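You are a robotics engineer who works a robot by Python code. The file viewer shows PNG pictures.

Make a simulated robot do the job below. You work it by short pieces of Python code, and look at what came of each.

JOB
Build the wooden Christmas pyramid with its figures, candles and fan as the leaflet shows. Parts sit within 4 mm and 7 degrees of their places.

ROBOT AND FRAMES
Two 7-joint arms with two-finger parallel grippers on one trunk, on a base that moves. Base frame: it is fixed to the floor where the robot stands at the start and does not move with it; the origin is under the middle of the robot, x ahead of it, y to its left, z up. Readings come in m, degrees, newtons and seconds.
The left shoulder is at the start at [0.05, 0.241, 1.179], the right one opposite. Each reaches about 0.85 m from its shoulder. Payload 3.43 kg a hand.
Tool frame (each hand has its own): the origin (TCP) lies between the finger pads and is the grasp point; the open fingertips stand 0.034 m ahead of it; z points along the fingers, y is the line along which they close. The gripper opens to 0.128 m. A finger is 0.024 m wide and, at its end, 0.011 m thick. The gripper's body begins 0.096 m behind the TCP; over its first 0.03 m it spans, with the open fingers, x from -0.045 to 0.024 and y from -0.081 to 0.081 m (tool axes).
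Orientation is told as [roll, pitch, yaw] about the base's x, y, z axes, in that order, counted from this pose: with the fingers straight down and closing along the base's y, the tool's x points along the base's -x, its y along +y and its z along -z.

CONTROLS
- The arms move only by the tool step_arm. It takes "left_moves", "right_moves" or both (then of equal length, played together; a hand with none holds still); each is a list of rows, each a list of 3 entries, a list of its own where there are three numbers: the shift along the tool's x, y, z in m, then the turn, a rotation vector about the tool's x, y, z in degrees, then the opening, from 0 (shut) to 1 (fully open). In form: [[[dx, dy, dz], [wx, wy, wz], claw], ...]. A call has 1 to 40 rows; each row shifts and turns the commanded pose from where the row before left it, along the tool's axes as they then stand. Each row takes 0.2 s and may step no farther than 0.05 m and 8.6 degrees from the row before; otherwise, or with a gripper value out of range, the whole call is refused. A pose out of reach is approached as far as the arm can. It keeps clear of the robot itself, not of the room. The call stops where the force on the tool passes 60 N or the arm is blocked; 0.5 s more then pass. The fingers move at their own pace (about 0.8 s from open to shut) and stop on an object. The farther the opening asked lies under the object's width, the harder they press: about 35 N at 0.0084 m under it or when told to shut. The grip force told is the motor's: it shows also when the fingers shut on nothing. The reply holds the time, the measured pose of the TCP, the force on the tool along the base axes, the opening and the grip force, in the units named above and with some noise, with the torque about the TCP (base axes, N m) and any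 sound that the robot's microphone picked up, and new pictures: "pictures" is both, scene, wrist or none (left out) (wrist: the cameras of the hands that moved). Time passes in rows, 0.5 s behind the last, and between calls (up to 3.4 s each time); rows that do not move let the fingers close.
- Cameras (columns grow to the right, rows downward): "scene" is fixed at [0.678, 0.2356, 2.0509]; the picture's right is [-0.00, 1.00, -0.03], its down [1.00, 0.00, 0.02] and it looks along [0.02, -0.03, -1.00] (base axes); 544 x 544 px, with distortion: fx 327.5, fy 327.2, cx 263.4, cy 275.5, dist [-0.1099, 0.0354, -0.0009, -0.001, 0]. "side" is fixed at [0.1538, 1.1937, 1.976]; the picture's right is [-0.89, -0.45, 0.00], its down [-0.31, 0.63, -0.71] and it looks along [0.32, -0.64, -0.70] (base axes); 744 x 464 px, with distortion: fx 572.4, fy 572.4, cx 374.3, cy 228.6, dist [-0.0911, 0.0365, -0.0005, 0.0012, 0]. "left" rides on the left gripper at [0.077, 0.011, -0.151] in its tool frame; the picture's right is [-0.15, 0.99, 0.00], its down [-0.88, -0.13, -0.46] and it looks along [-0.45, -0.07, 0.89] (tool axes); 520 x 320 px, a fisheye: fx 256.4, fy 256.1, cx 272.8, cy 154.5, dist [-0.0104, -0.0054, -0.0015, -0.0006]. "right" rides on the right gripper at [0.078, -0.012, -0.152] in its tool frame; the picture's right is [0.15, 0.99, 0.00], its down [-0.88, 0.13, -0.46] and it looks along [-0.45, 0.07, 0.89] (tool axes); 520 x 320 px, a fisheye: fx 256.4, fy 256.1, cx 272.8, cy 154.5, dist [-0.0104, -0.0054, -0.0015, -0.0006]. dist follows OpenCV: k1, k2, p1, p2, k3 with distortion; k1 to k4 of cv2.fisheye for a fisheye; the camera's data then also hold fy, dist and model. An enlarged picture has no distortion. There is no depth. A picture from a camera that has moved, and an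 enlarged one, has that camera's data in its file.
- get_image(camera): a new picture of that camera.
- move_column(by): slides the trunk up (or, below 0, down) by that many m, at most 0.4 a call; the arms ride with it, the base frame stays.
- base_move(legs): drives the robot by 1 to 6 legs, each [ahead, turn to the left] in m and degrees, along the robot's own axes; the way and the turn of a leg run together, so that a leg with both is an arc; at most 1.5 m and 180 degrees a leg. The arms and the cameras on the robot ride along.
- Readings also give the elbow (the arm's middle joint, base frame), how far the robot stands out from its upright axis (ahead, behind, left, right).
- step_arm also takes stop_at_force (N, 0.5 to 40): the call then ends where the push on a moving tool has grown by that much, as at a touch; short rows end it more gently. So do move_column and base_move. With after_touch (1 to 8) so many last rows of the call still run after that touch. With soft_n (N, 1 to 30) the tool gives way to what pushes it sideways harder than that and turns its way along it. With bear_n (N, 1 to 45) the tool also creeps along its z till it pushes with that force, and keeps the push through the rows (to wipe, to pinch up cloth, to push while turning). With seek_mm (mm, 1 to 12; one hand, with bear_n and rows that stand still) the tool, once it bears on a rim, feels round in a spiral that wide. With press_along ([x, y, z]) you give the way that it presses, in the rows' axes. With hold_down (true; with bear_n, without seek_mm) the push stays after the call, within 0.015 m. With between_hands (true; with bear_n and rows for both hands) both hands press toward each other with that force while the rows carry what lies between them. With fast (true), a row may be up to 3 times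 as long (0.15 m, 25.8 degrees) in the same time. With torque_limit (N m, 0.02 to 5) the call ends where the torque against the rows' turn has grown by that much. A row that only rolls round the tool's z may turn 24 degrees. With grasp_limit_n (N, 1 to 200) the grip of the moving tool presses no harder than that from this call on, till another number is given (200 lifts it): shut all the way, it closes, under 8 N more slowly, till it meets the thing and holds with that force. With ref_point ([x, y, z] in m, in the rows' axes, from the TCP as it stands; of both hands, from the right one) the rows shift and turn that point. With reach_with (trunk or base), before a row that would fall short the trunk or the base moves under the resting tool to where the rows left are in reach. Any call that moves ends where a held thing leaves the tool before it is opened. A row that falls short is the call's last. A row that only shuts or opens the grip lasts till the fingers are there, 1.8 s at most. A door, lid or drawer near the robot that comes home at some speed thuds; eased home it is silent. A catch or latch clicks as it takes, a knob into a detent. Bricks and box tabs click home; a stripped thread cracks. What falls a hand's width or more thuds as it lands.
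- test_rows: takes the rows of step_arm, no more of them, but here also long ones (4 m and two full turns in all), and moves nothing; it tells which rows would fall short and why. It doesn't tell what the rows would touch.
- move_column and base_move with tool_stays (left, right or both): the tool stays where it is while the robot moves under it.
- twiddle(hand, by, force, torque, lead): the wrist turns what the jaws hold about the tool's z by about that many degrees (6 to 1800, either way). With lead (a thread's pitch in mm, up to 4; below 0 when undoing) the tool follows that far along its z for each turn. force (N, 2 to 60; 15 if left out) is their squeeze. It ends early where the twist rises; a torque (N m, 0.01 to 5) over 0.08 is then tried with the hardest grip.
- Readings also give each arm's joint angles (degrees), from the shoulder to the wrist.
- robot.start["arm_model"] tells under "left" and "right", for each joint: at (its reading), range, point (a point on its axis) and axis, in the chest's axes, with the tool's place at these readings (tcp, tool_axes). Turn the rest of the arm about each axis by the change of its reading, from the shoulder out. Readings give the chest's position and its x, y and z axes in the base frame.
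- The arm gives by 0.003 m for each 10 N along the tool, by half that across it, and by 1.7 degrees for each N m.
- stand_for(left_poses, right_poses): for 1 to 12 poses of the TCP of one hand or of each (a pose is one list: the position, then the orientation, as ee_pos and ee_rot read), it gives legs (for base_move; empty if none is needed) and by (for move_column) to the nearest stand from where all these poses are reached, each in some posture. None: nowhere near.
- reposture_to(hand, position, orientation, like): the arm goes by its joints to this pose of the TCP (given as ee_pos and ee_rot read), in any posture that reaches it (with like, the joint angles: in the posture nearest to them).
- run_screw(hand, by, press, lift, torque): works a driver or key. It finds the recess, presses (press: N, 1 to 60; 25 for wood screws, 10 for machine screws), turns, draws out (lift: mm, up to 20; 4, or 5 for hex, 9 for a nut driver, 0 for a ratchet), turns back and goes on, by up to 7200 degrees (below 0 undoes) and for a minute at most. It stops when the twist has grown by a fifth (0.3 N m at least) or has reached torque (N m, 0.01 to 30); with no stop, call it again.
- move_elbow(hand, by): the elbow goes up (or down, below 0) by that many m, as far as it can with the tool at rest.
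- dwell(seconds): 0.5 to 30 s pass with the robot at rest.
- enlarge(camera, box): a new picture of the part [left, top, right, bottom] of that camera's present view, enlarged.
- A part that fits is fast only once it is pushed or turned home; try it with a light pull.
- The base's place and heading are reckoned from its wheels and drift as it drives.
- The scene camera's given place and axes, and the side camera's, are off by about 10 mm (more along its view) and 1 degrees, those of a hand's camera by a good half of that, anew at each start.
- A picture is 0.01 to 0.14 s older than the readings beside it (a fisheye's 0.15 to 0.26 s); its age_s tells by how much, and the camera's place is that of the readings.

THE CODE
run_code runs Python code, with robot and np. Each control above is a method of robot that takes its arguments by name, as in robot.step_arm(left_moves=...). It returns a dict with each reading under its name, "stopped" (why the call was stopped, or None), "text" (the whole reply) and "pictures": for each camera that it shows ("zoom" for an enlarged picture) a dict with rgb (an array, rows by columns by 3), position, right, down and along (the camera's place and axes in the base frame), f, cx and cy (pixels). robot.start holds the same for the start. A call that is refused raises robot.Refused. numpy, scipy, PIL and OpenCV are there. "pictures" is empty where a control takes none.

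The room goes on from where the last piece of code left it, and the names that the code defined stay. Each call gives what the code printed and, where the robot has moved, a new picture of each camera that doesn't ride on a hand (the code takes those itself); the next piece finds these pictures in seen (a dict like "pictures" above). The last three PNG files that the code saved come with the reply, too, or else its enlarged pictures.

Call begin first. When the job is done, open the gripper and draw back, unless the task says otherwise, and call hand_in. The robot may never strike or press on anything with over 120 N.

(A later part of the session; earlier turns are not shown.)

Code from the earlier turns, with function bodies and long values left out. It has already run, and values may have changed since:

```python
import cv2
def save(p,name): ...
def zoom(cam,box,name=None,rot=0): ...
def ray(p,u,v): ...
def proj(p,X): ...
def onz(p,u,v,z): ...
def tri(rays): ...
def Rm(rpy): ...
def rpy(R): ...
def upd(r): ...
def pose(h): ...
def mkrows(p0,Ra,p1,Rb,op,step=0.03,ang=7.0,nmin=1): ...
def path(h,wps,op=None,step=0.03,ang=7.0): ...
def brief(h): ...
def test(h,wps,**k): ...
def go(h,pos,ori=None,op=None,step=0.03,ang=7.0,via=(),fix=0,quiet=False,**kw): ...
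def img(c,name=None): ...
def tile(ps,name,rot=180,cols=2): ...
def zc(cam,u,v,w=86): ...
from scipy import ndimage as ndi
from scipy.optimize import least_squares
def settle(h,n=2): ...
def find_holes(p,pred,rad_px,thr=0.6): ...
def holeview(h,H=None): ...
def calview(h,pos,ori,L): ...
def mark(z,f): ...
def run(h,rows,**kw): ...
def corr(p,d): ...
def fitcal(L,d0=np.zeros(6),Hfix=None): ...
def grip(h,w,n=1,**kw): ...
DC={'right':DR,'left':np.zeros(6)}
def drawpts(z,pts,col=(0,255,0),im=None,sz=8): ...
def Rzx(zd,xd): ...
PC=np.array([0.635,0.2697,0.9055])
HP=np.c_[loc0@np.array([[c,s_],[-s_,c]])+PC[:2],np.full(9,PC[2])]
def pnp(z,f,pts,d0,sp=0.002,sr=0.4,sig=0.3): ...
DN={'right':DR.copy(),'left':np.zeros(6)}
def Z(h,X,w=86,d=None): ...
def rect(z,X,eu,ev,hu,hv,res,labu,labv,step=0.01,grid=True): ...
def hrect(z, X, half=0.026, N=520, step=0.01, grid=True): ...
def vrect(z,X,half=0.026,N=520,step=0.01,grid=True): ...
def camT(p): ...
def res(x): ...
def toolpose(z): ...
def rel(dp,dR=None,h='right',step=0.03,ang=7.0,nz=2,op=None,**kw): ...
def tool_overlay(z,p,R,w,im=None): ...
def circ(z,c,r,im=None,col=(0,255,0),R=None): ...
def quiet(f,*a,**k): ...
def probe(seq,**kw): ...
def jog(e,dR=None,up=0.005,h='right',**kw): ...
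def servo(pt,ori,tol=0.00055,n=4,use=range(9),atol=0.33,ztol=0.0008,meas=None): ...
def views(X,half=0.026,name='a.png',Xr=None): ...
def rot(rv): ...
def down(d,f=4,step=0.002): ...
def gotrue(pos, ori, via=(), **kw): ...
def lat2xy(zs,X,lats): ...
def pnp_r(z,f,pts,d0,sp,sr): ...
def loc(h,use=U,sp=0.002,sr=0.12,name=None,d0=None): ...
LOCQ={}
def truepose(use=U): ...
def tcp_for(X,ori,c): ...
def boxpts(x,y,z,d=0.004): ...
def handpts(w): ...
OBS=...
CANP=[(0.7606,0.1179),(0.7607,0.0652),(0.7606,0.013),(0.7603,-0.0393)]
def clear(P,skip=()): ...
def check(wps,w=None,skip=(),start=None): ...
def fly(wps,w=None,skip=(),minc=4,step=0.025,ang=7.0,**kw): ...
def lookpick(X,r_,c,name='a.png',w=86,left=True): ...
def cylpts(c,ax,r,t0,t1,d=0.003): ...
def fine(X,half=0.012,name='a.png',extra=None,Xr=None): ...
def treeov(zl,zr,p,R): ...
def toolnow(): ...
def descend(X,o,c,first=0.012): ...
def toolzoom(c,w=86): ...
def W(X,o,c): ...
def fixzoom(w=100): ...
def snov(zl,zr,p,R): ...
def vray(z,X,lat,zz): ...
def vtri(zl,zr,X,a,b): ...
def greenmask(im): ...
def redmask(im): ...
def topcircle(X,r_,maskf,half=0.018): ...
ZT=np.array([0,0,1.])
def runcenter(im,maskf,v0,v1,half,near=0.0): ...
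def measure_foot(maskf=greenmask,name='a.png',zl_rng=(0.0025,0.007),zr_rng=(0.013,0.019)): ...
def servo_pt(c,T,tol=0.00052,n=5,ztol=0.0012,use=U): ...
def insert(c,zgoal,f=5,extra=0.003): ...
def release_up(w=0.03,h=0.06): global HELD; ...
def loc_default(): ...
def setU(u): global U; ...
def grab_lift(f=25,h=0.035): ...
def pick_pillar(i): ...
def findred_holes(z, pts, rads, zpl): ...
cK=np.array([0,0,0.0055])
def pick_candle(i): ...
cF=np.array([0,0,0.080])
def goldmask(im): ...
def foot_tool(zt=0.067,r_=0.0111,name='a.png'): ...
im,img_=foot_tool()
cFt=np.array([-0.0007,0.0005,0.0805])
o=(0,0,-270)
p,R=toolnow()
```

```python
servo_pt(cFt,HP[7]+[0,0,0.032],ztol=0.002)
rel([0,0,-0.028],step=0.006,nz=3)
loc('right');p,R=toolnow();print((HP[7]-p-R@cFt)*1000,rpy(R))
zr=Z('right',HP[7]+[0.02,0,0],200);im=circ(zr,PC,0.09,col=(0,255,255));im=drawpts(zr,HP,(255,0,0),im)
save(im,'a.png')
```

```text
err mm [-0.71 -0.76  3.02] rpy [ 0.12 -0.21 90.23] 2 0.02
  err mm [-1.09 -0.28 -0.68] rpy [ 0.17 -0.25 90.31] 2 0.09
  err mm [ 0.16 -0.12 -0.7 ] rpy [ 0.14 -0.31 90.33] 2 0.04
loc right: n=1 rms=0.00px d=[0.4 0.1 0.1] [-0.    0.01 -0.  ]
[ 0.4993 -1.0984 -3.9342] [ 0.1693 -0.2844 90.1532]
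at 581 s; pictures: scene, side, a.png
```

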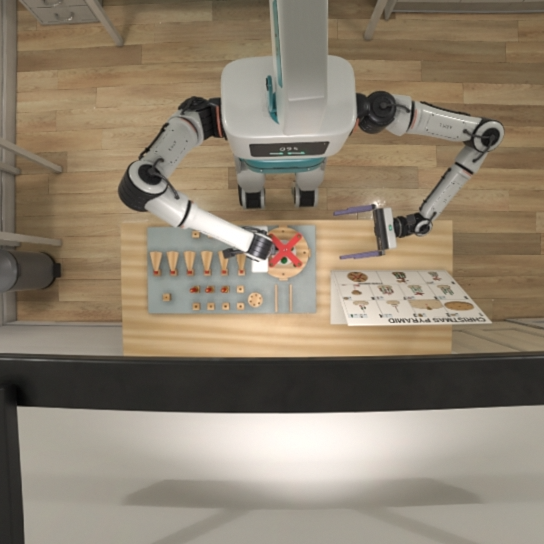

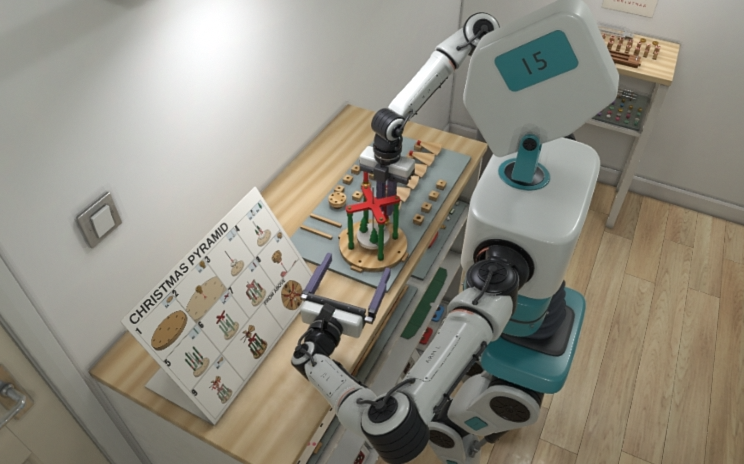

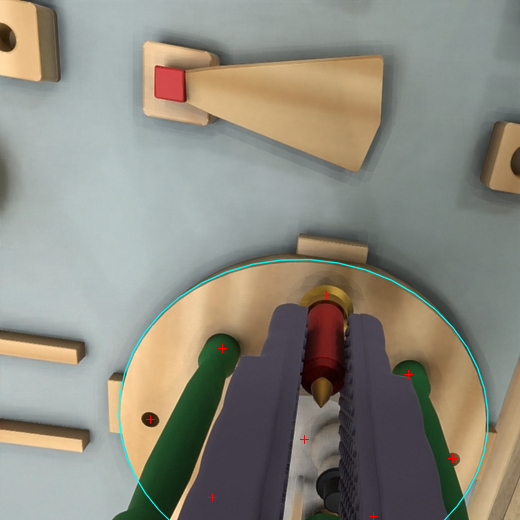

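```python
rel([0.0003,-0.0007,0],nz=3)
loc('right');p,R=toolnow();print((HP[7]-p-R@cFt)*1000,rpy(R))
g=insert(cFt,0.9055-0.0108,f=5)
zr=Z('right',HP[7]+[0,0,0.005]);save(zr,'a.png')
```

```text
loc right: n=1 rms=0.00px d=[-0.1 -0.3 -0. ] [ 0. -0.  0.]
[ 0.3844  0.0993 -5.5394] [ 0.1545 -0.2323 90.1099]
   >> stopped in row 13 (right hand): the force on the tool changed by as much as was asked; the commanded pose now lies on the row's line, as far along as the tool got
STOPPED stopped in row 13 (right hand): the force on the tool changed by as much as was asked; the commanded pose now lies on the row's line, as far along as the tool got
right p=[0.6344, 0.1936, 0.9746] r=[0.1, -0.2, 90.2] F=[0.1, 1.2, 0.2] op=0.0126 g=20.6 q=[131.3, 16.8, -132.5, 109.0, -54.7, 56.3, 156.8] chest=[0.229, 0.273, 1.1784] [-0.02, -0.02, -0.01]
tip at [0.6344 0.1949 0.8938] left to go mm -0.9
at 586 s; pictures: scene, side, a.png
```

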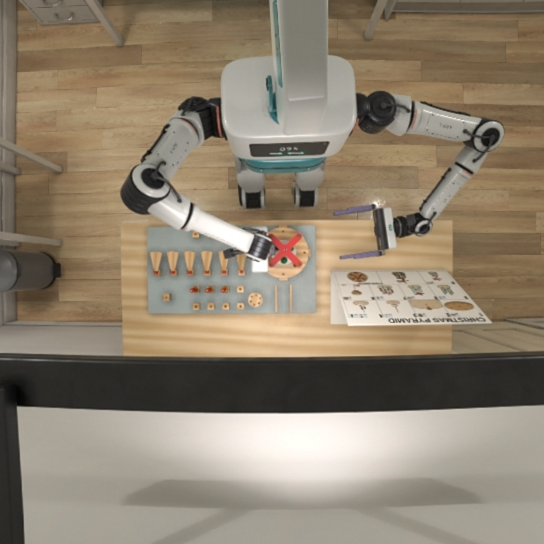

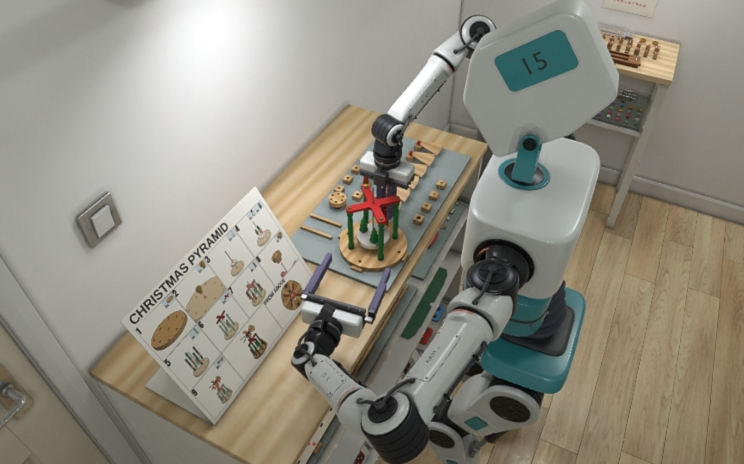

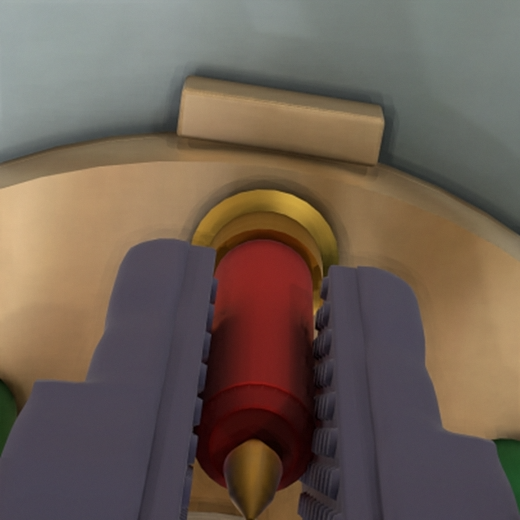

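```python
release_up(0.025,0.06)
OBS['C7']=(HP[7][0],HP[7][1],0.011,0.9,0.986);setU([1,3,5])
HELDC=np.vstack([cylpts(np.zeros(3),ZT,0.007,-0.01,0.058),cylpts(np.zeros(3),ZT,0.011,0.058,0.069),cylpts(np.zeros(3),ZT,0.004,0.069,0.08)])
fly([((0.645,0.15,1.05),(0,0,-270)),((0.69,0.12,1.05),(0,0,-150)),((0.74,0.08,1.05),(0,0,-30)),W([CANP[1][0],CANP[1][1],0.969+0.062],(0,0,0),cK)],w=0.028,ang=8)
DN['right']=DC['right'].copy();DN['right'][:3]+=[-0.002,0.0017,0.0]
pick_candle(1);HELD=HELDC
im,img_=foot_tool();save(img_,'b.png')
```

```text
clear [(np.float64(12.9), 'x-61'), (np.float64(36.5), 'C7'), (np.float64(30.9), 'c1'), (np.float64(17.1), 'c1')]
right p=[0.7626, 0.066, 1.0368] r=[-0.1, 0.2, -0.2] F=[-0.3, -0.5, -0.3] op=0.0277 g=0.0 q=[108.1, 36.7, -100.8, 81.3, -75.7, 92.6, -135.0] chest=[0.229, 0.2727, 1.1771]
top [0.76   0.0662 0.969 ] 0.05 e [-0.0032  0.0011 -0.0623] [ 0.0436  0.1725 -0.2427]
top [0.7615 0.0651 0.969 ] 0.07 e [ 0.0018 -0.0001 -0.0014] [-0.0266 -0.2619  0.2309]
top [0.7611 0.0653 0.969 ] 0.06 e [ 0.     0.001 -0.001] [-0.0027 -0.2989  0.2856]
top [0.7605 0.0654 0.969 ] 0.07 e [-0.0013 -0.     -0.0003] [-0.0355 -0.3311  0.217 ]
right p=[0.7595, 0.0666, 0.9731] r=[0.0, -0.3, 0.3] F=[-0.4, 0.6, 0.7] op=0.0126 g=20.6 q=[102.8, 37.9, -103.8, 85.0, -79.7, 85.0, -133.7] chest=[0.2285, 0.2732, 1.1788]
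right p=[0.7589, 0.0654, 0.9937] r=[0.0, -0.3, 0.3] F=[0.7, 0.7, -0.6] op=0.0126 g=20.0 q=[104.4, 37.9, -102.8, 84.7, -78.6, 87.1, -133.8] chest=[0.2285, 0.2732, 1.1788]
at 608 s; pictures: scene, side, a.png, b.png
```

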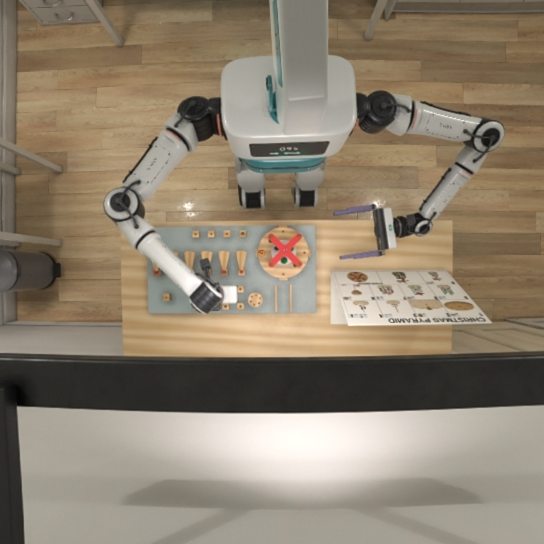

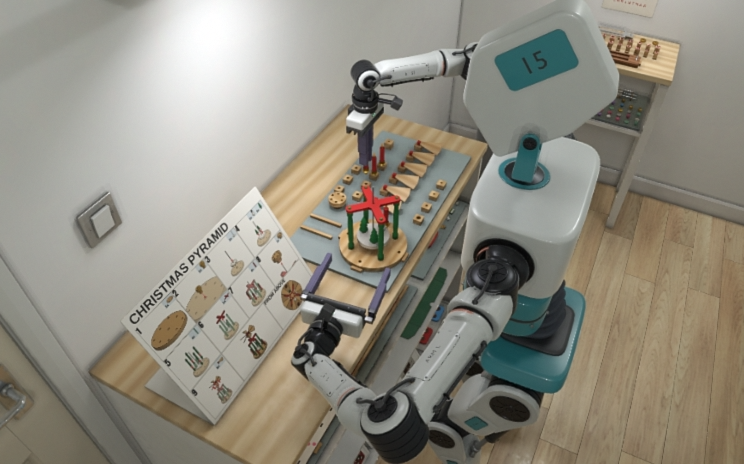

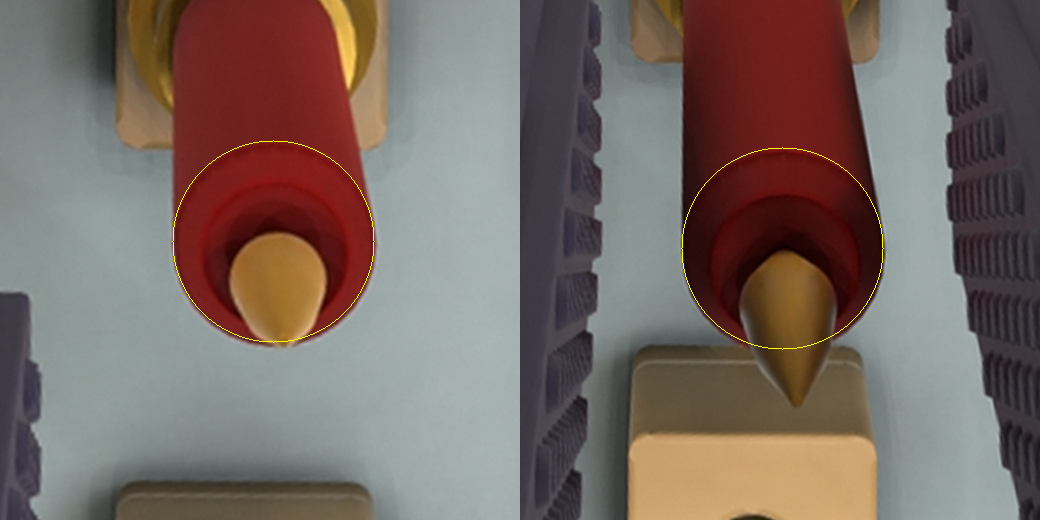

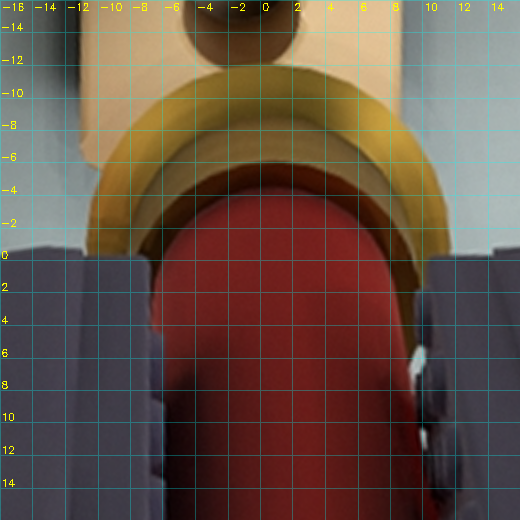

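```python
cFt=np.array([0.001,0.0005,0.0795]);o=(0,0,-180)
fly([W([0.76,0.13,0.955],(0,0,-60),cFt),W([0.76,0.22,0.955],(0,0,-170),cFt),W([0.735,0.27,0.95],o,cFt),W(HP[1]+[0,0,0.032],o,cFt)],step=0.015,ang=6)
servo_pt(cFt,HP[1]+[0,0,0.032],ztol=0.002)
rel([0,0,-0.028],step=0.006,nz=3)
def candle_look(k):
    loc('right',name='b.png');quiet(loc,'left');p,R=toolnow();print((HP[k]-p-R@cFt)*1000,rpy(R),LOCQ)
    zl=Z('left',HP[k]+[0,0,0.005]);save(vrect(zl,HP[k]+[0,0,0.005],0.016,step=0.002),'a.png');return zl
zl=candle_look(1)
```

```text
clear [(np.float64(28.9), 'c2'), (np.float64(35.7), 'hub'), (np.float64(36.2), 'x61'), (np.float64(14.9), 'x61')]
right p=[0.7098, 0.2705, 1.0178] r=[0.1, -0.2, 179.8] F=[0.3, 0.1, -0.1] op=0.0126 g=20.3 q=[117.4, 7.6, -114.9, 79.6, -58.5, 76.7, 63.4] chest=[0.2297, 0.2741, 1.1778]
  err mm [-0.06 -2.16  2.19] rpy [  0.12  -0.   179.47] 2 0.21
  err mm [-0.64  0.37 -1.04] rpy [  0.11  -0.02 179.66] 2 0.14
  err mm [-0.37  0.49 -1.63] rpy [  0.06  -0.08 179.77] 2 0.05
loc right: n=1 rms=0.00px d=[-0.1  0.4 -0.1] [-0.01 -0.   -0.  ]
[-0.1982  0.3564 -6.1257] [  0.0247  -0.0388 179.8095] {'left': (3, 0.11896000299098708), 'right': (1, 0.002836395440615084)}
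at 620 s; pictures: scene, side, b.png, a.png
```

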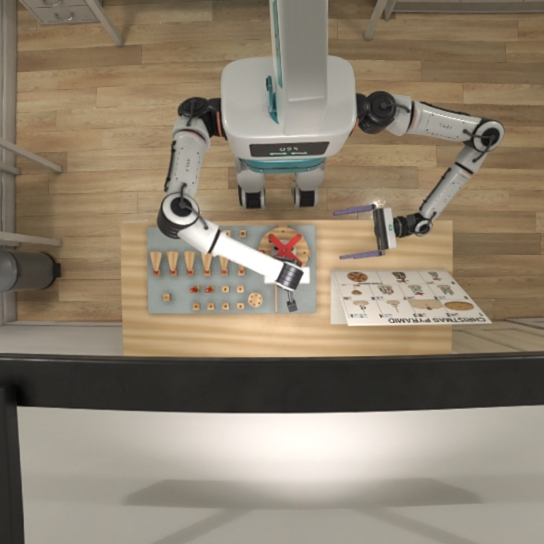

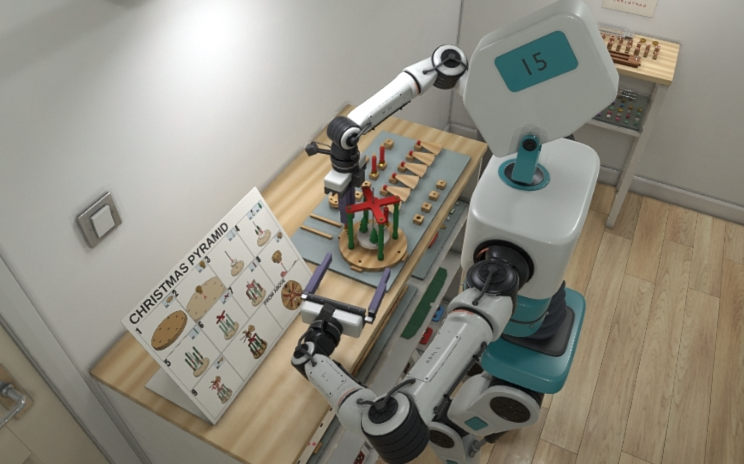

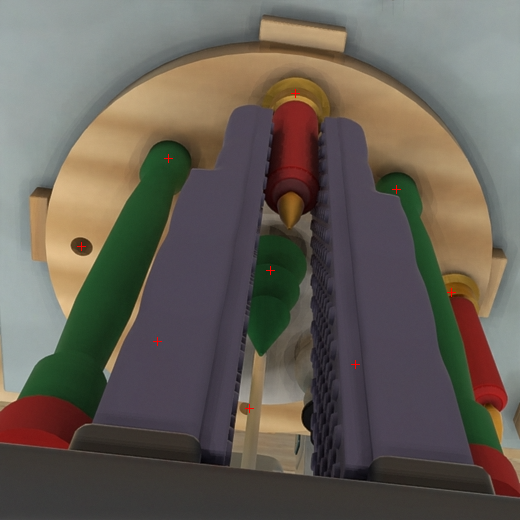

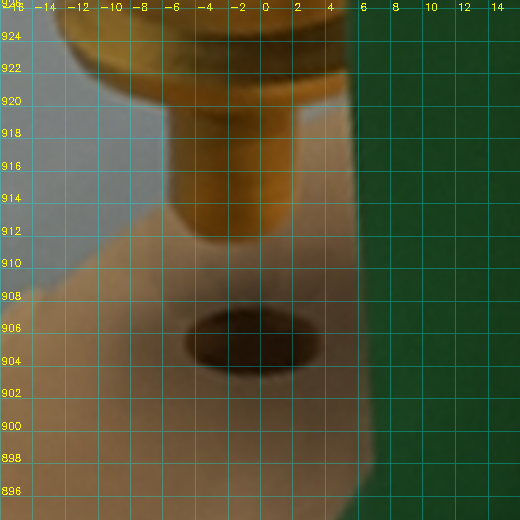

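```python
rel([-0.0014,0.0003,-0.003],nz=3)
zl=candle_look(1)
```

```text
loc right: n=1 rms=0.01px d=[-0.1 -1.4  0.1] [ 0.02 -0.    0.01]
[ 0.1378  0.4358 -3.8832] [  0.0969  -0.1083 179.9221] {'left': (2, 0.012920539671214934), 'right': (1, 0.00806810437295275)}
at 621 s; pictures: scene, side, b.png, a.png
```

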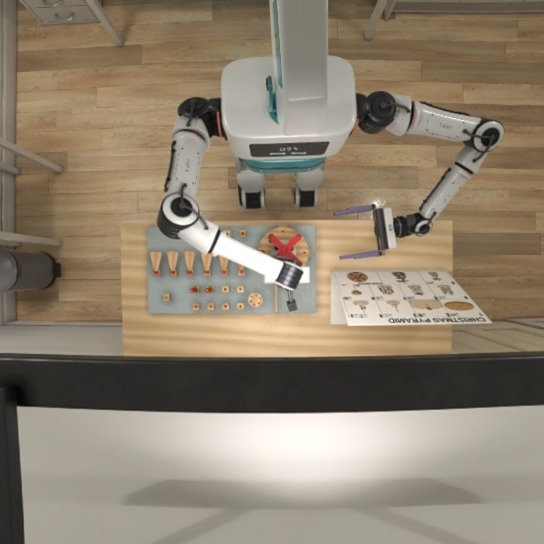

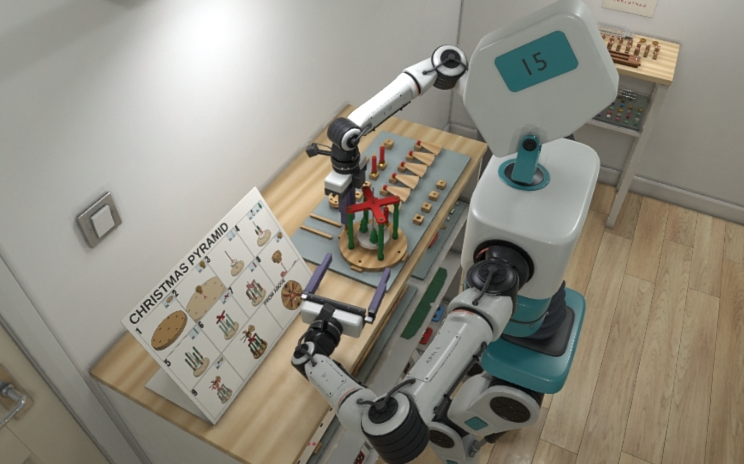

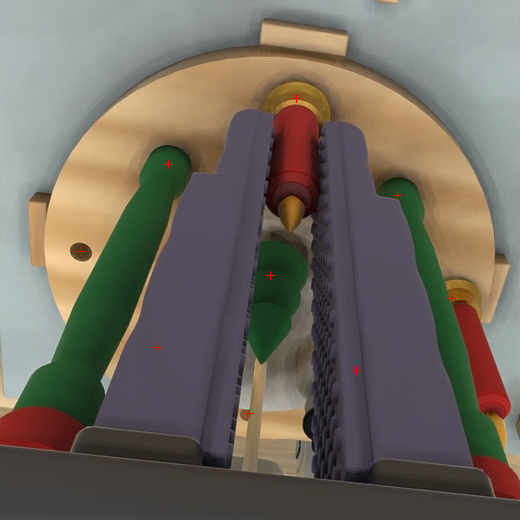

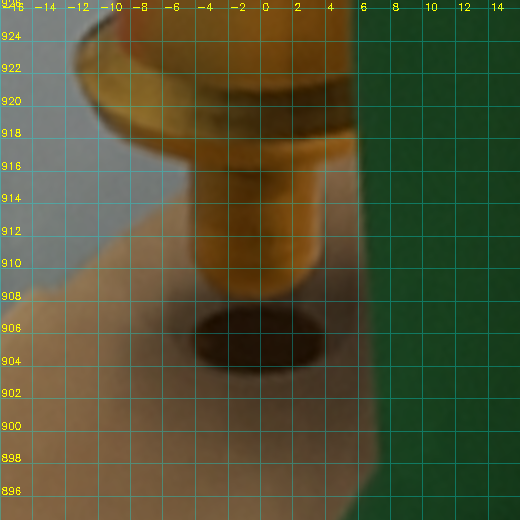

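```python
g=insert(cFt,0.9055-0.0108,f=5)
zl=Z('left',HP[1]+[0,0,0.005]);save(vrect(zl,HP[1]+[0,0,0.005],0.016,step=0.002),'a.png')
```

```text
>> stopped in row 12 (right hand): the force on the tool changed by as much as was asked; the commanded pose now lies on the row's line, as far along as the tool got
STOPPED stopped in row 12 (right hand): the force on the tool changed by as much as was asked; the commanded pose now lies on the row's line, as far along as the tool got
right p=[0.7064, 0.2682, 0.9742] r=[0.1, -0.2, 179.9] F=[-0.6, 0.2, -0.5] op=0.0126 g=20.3 q=[113.9, 7.7, -117.2, 82.2, -61.8, 72.0, 65.3] chest=[0.2297, 0.2741, 1.1778] [-0.02, -0.03, 0.01]
tip at [0.7093 0.2695 0.8936] left to go mm -1.1
at 625 s; pictures: scene, side, a.png
```

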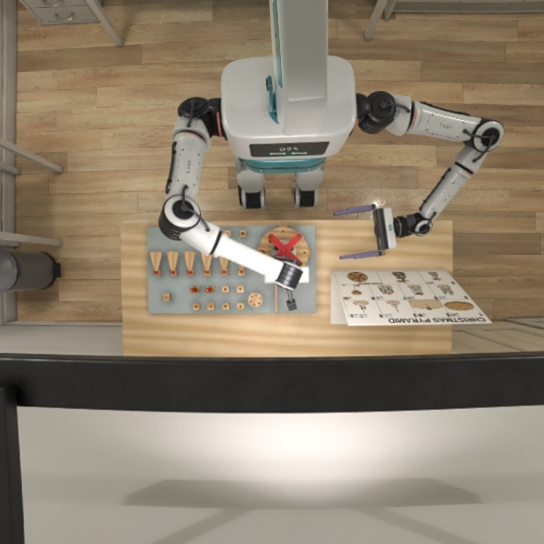

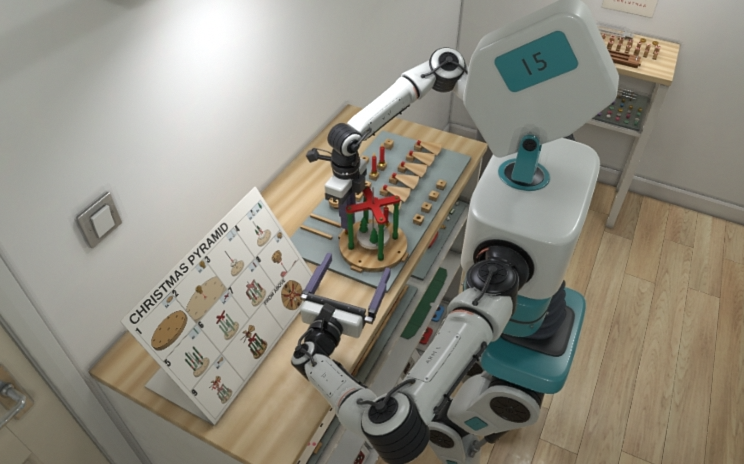

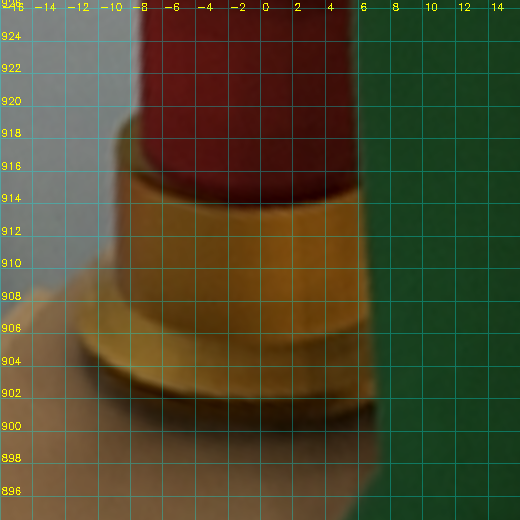

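```python
release_up(0.025,0.06)
OBS['C1']=(HP[1][0],HP[1][1],0.011,0.9,0.986);setU([3,5])
fly([((0.755,0.26,1.05),(0,0,-180)),((0.76,0.14,1.05),(0,0,-70)),W([CANP[2][0],CANP[2][1],0.969+0.062],(0,0,0),cK)],w=0.028,ang=8)
DN['right']=DC['right'].copy();DN['right'][:3]+=[-0.003,0.0017,0.0]
pick_candle(2);HELD=HELDC
cF=np.array([0,0,0.080])
fly([W([0.76,0.18,0.952],(0,0,0),cF),W([0.77,0.25,0.94],(0,0,0),cF)],step=0.015)
im,img_=foot_tool()
loc('right');loc('left');p,R=toolnow();X=p+R@cF;print(X);zl=Z('left',X)
tile([img_,drawpts(zl,[X]),vrect(zl,X+[0,0,0.008],0.016,step=0.002)],'b.png',cols=3)
```

```text
clear [(np.float64(9.5), 'x6-1'), (np.float64(33.8), 'C1'), (np.float64(16.8), 'c2')]
right p=[0.7599, 0.0115, 1.0384] r=[-0.3, -0.1, 0.3] F=[0.0, 0.6, 0.1] op=0.0277 g=0.1 q=[108.4, 43.3, -100.9, 82.2, -77.3, 93.7, -141.0] chest=[0.2283, 0.2735, 1.1784]
top [0.7602 0.0123 0.969 ] 0.04 e [-0.0027  0.0022 -0.0641] [-0.2715 -0.0915  0.1801]
top [0.7617 0.0118 0.969 ] 0.07 e [ 0.0017  0.0006 -0.    ] [-0.2296 -0.1425  0.1534]
top [0.7606 0.013  0.969 ] 0.06 e [-0.0004 -0.0004 -0.0003] [-0.1381 -0.1385  0.2097]
right p=[0.7589, 0.0148, 0.9735] r=[0.1, -0.1, 0.3] F=[-0.1, 0.1, -0.5] op=0.0129 g=20.2 q=[101.9, 44.6, -102.3, 85.3, -81.2, 86.7, -139.5] chest=[0.2283, 0.2735, 1.1784]
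right p=[0.7604, 0.0147, 0.991] r=[0.1, -0.1, 0.3] F=[0.3, 0.4, 0.2] op=0.0129 g=20.4 q=[103.4, 44.3, -101.4, 84.6, -80.3, 88.8, -139.8] chest=[0.2283, 0.2735, 1.1784]
clear [(np.float64(28.1), 'c3'), (np.float64(32.2), 'hub')]
right p=[0.7708, 0.2512, 1.0185] r=[0.0, 0.0, -0.4] F=[0.4, 0.0, -1.4] op=0.0129 g=20.4 q=[103.5, 8.4, -98.4, 64.0, -75.2, 90.2, -123.8] chest=[0.2282, 0.2726, 1.1789]
loc right NO HOLES
loc left: n=2 rms=0.01px d=[-0.   0.  -0.2] [ 0.   -0.   -0.01]
[0.7709 0.2508 0.9388]
at 649 s; pictures: scene, side, a.png, b.png
```

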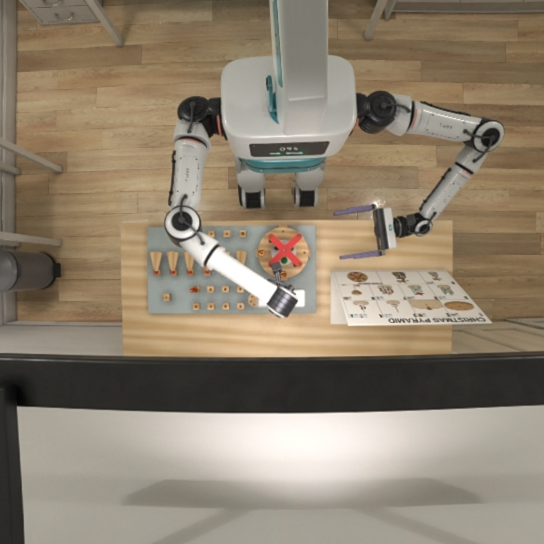

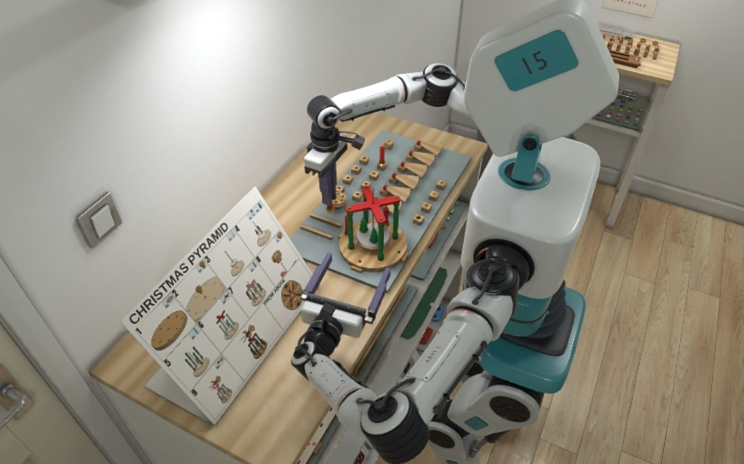

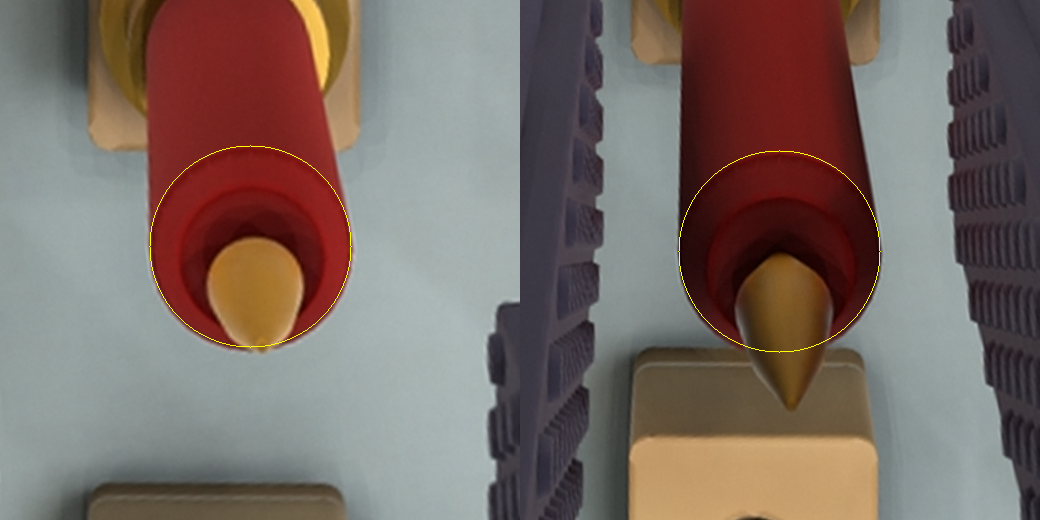

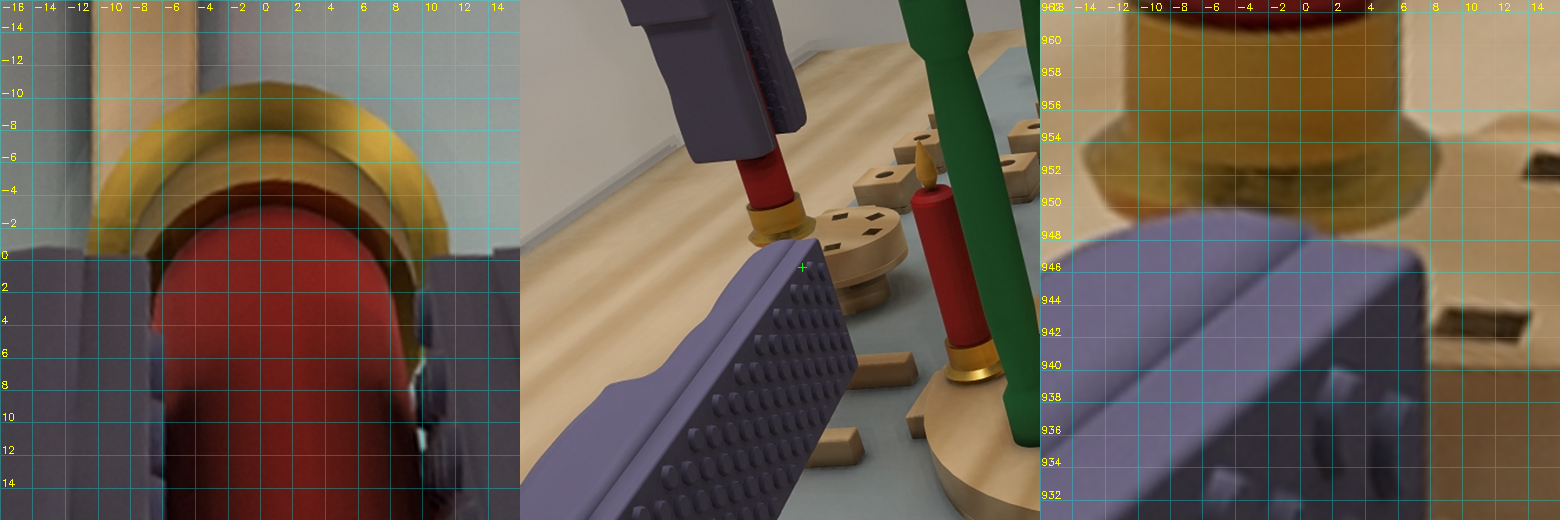

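```python
cFt=np.array([0.0003,0.0005,0.0795]);o=(0,0,-90)
fly([W([0.765,0.31,0.955],(0,0,-60),cFt),W([0.71,0.372,0.955],o,cFt),W([0.64,0.368,0.95],o,cFt),W(HP[3]+[0,0,0.036],o,cFt)],step=0.015,ang=6)
servo_pt(cFt,HP[3]+[0,0,0.036],ztol=0.002)
p,R=toolnow();print('tip',p+R@cFt);quiet(loc,'left')
X=HP[3]+[0,0,0.02];zl=Z('left',X);zr=Z('right',X)
a=vrect(zl,X,0.024,step=0.002);b=hrect(zr,HP[3]+[0,0.008,0],0.018,step=0.002)
tile([a,b],'c.png')
```

```text
clear [(np.float64(27.9), 'C1'), (np.float64(24.1), 'x61'), (np.float64(32.7), 'x61'), (np.float64(15.3), 'x-6-1')]
right p=[0.6335, 0.3418, 1.0214] r=[-0.1, 0.0, -89.7] F=[0.7, 0.4, -0.1] op=0.0129 g=20.4 q=[113.8, 1.1, -102.7, 85.7, -64.9, 80.6, -9.4] chest=[0.2283, 0.2723, 1.1768]
  err mm [ 1.35 -0.14  0.35] rpy [ -0.14   0.02 -89.57] 2 0.0
  err mm [-0.49 -0.25  0.06] rpy [ -0.09   0.01 -89.59] 2 0.06
tip [0.6357 0.3449 0.9414]
at 656 s; pictures: scene, side, c.png
```

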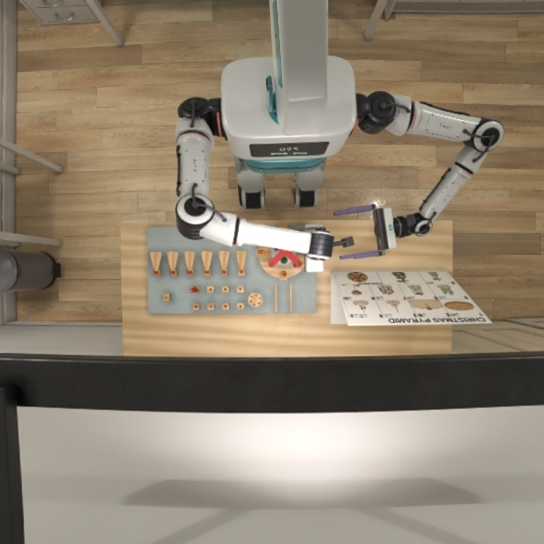

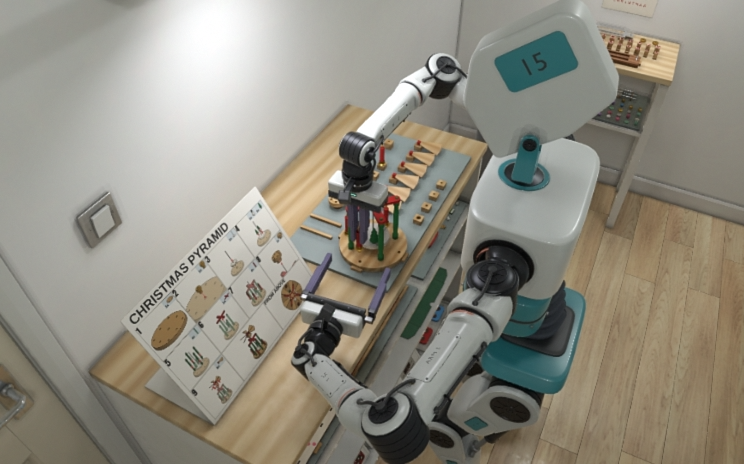

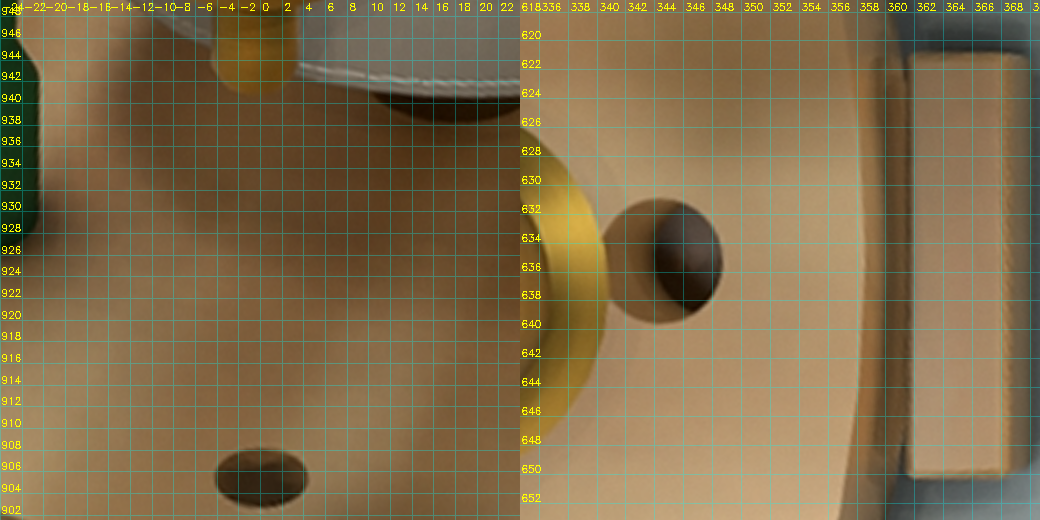

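```python
rel([-0.0003,0,-0.032],step=0.006,nz=3)
zl=candle_look(3)
```

```text
loc right: n=1 rms=0.01px d=[ 1.3 -0.2  0.4] [ 0.    0.02 -0.  ]
[-1.2343 -0.7339 -4.8368] [ -0.129   -0.0096 -89.6193] {'left': (2, 0.051964026450884895), 'right': (1, 0.007716735229480715)}
at 658 s; pictures: scene, side, b.png, a.png
```

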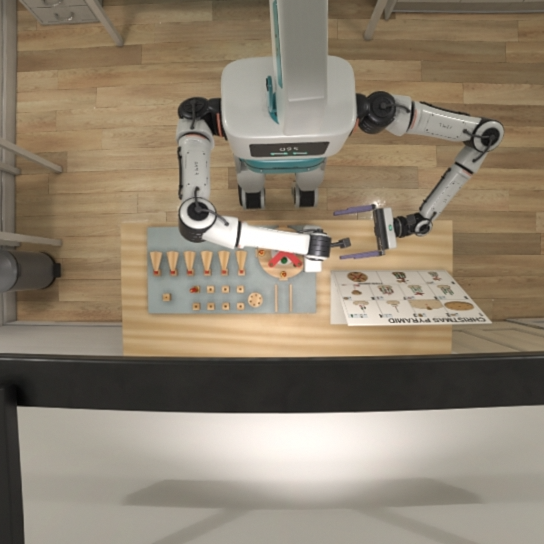

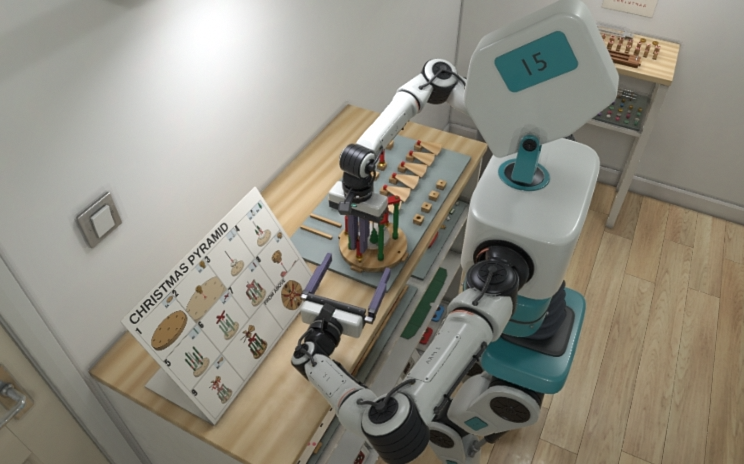

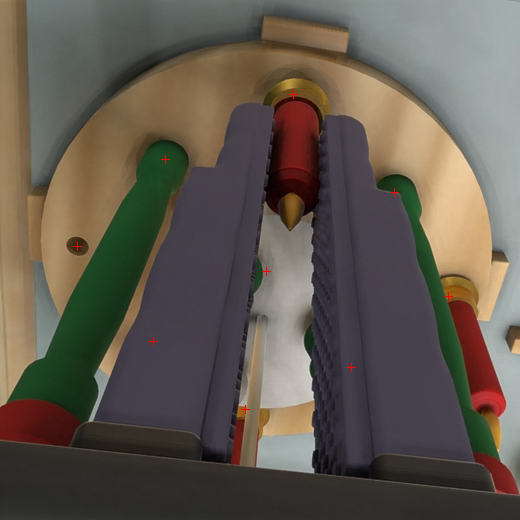

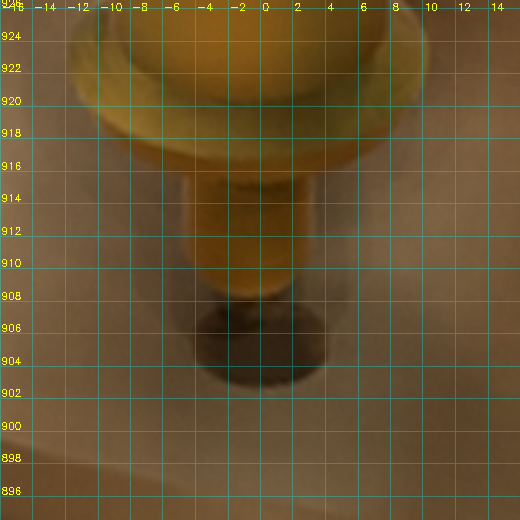

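```python
rel([-0.0008,-0.0004,0],nz=3)
zl=candle_look(3);a=vrect(zl,HP[3]+[0,0,0.005],0.016,step=0.002)
g=insert(cFt,0.9055-0.0108,f=5)
zl=Z('left',HP[3]+[0,0,0.005]);tile([a,vrect(zl,HP[3]+[0,0,0.005],0.016,step=0.002)],'a.png')
```

```text
loc right: n=1 rms=0.01px d=[ 0.2 -1.8  0.2] [0.03 0.   0.01]
[-0.1029  0.3493 -3.7262] [ -0.1048  -0.0289 -89.7647] {'left': (2, 0.03618457092222171), 'right': (1, 0.010505481634029657)}
   >> stopped in row 12 (right hand): the force on the tool changed by as much as was asked; the commanded pose now lies on the row's line, as far along as the tool got
STOPPED stopped in row 12 (right hand): the force on the tool changed by as much as was asked; the commanded pose now lies on the row's line, as far along as the tool got
right p=[0.6347, 0.3409, 0.9744] r=[-0.1, 0.0, -89.7] F=[-0.5, 0.7, -0.4] op=0.0129 g=20.4 q=[109.5, 0.6, -106.1, 87.2, -69.0, 76.1, -8.0] chest=[0.2283, 0.2723, 1.1768] [-0.06, -0.02, 0.01]
tip at [0.6352 0.3447 0.8935] left to go mm -1.2
at 663 s; pictures: scene, side, b.png, a.png
```

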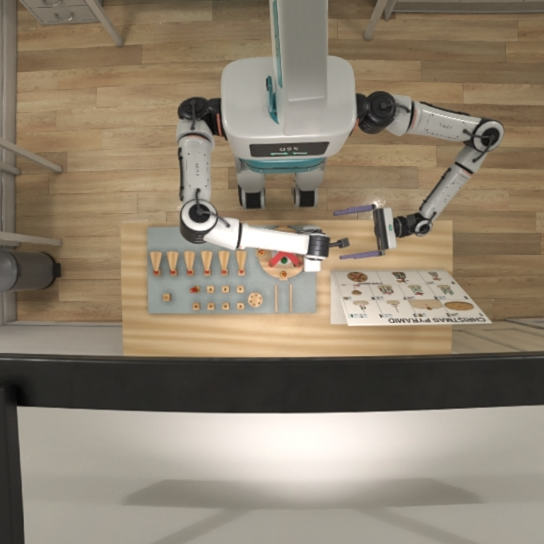

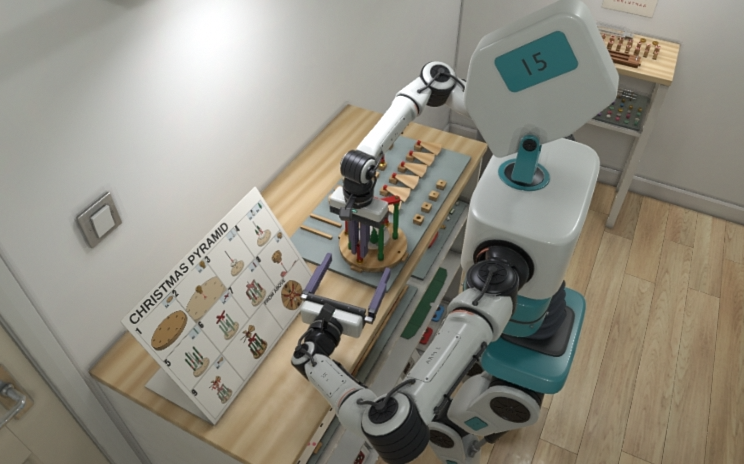

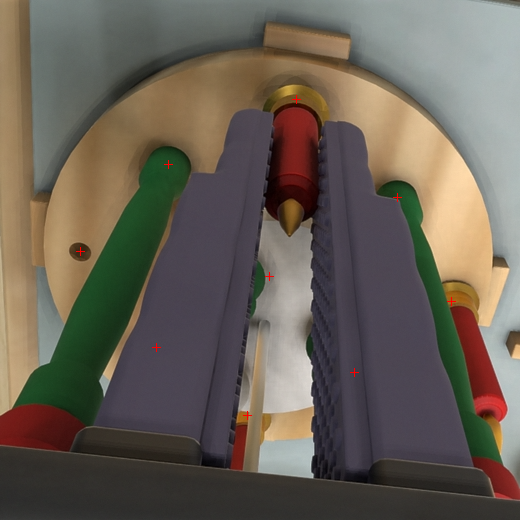

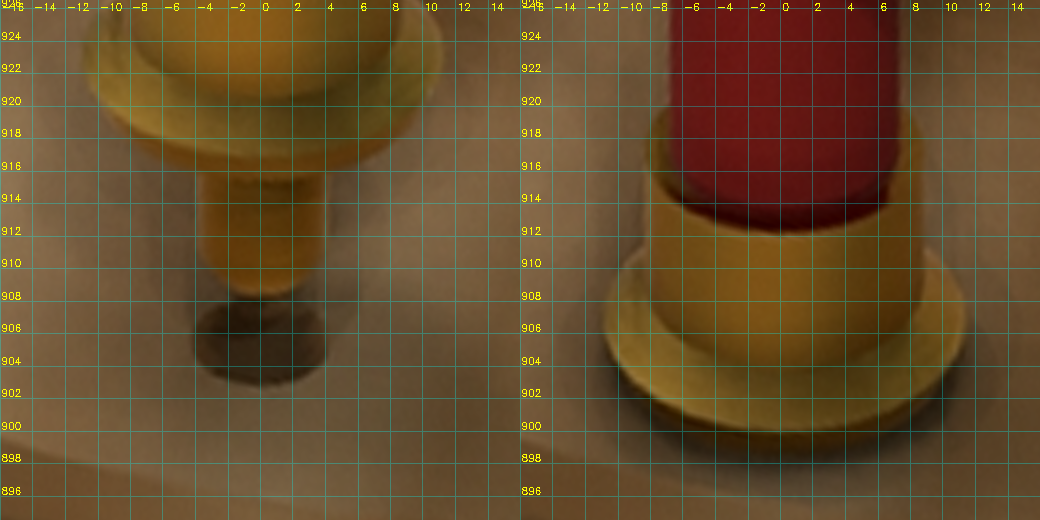

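```python
DLfix=DN['left'].copy();DC['left']=DLfix.copy()
release_up(0.025,0.06)
OBS['C3']=(HP[3][0],HP[3][1],0.011,0.9,0.986);setU([5])
fly([((0.64,0.375,1.05),(0,0,-90)),((0.72,0.375,1.06),(0,0,-90)),((0.77,0.29,1.06),(0,0,-60)),((0.76,0.10,1.05),(0,0,0)),W([CANP[3][0],CANP[3][1],0.969+0.062],(0,0,0),cK)],w=0.028,ang=8)
DN['right']=DC['right'].copy();DN['right'][:3]+=[-0.0035,0.0017,0.0]
pick_candle(3);HELD=HELDC
im,img_=foot_tool();save(img_,'b.png')
```

```text
clear [(np.float64(9.9), 'x-6-1'), (np.float64(30.9), 'C3'), (np.float64(28.8), 'x61'), (np.float64(43.7), 'C1'), (np.float64(16.8), 'c3')]
right p=[0.7596, -0.0416, 1.0351] r=[0.1, 0.0, -0.4] F=[-0.5, 0.1, 0.9] op=0.0278 g=0.0 q=[107.4, 49.0, -99.6, 80.6, -79.3, 95.4, -147.3] chest=[0.2283, 0.2723, 1.1769]
top [ 0.7601 -0.0403  0.969 ] 0.05 e [-0.0025  0.0032 -0.0609] [ 0.1049 -0.0377 -0.4875]
top [ 0.7603 -0.0406  0.969 ] 0.08 e [ 0.0015 -0.0017 -0.0015] [-0.4314 -0.025   0.0278]
top [ 0.761 -0.04   0.969] 0.06 e [-0.0001  0.0003 -0.0024] [-0.4035  0.016   0.077 ]
right p=[0.7577, -0.0383, 0.975] r=[-0.3, 0.0, 0.1] F=[0.7, -0.6, 0.2] op=0.0129 g=20.5 q=[103.1, 49.9, -103.1, 83.8, -81.6, 88.1, -146.2] chest=[0.2292, 0.2725, 1.1738]
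right p=[0.7567, -0.0399, 0.995] r=[-0.4, 0.0, 0.0] F=[1.0, -1.1, -0.6] op=0.0125 g=20.7 q=[104.7, 49.9, -102.2, 83.5, -80.9, 90.4, -146.3] chest=[0.2292, 0.2725, 1.1738]
at 682 s; pictures: scene, side, a.png, b.png
```

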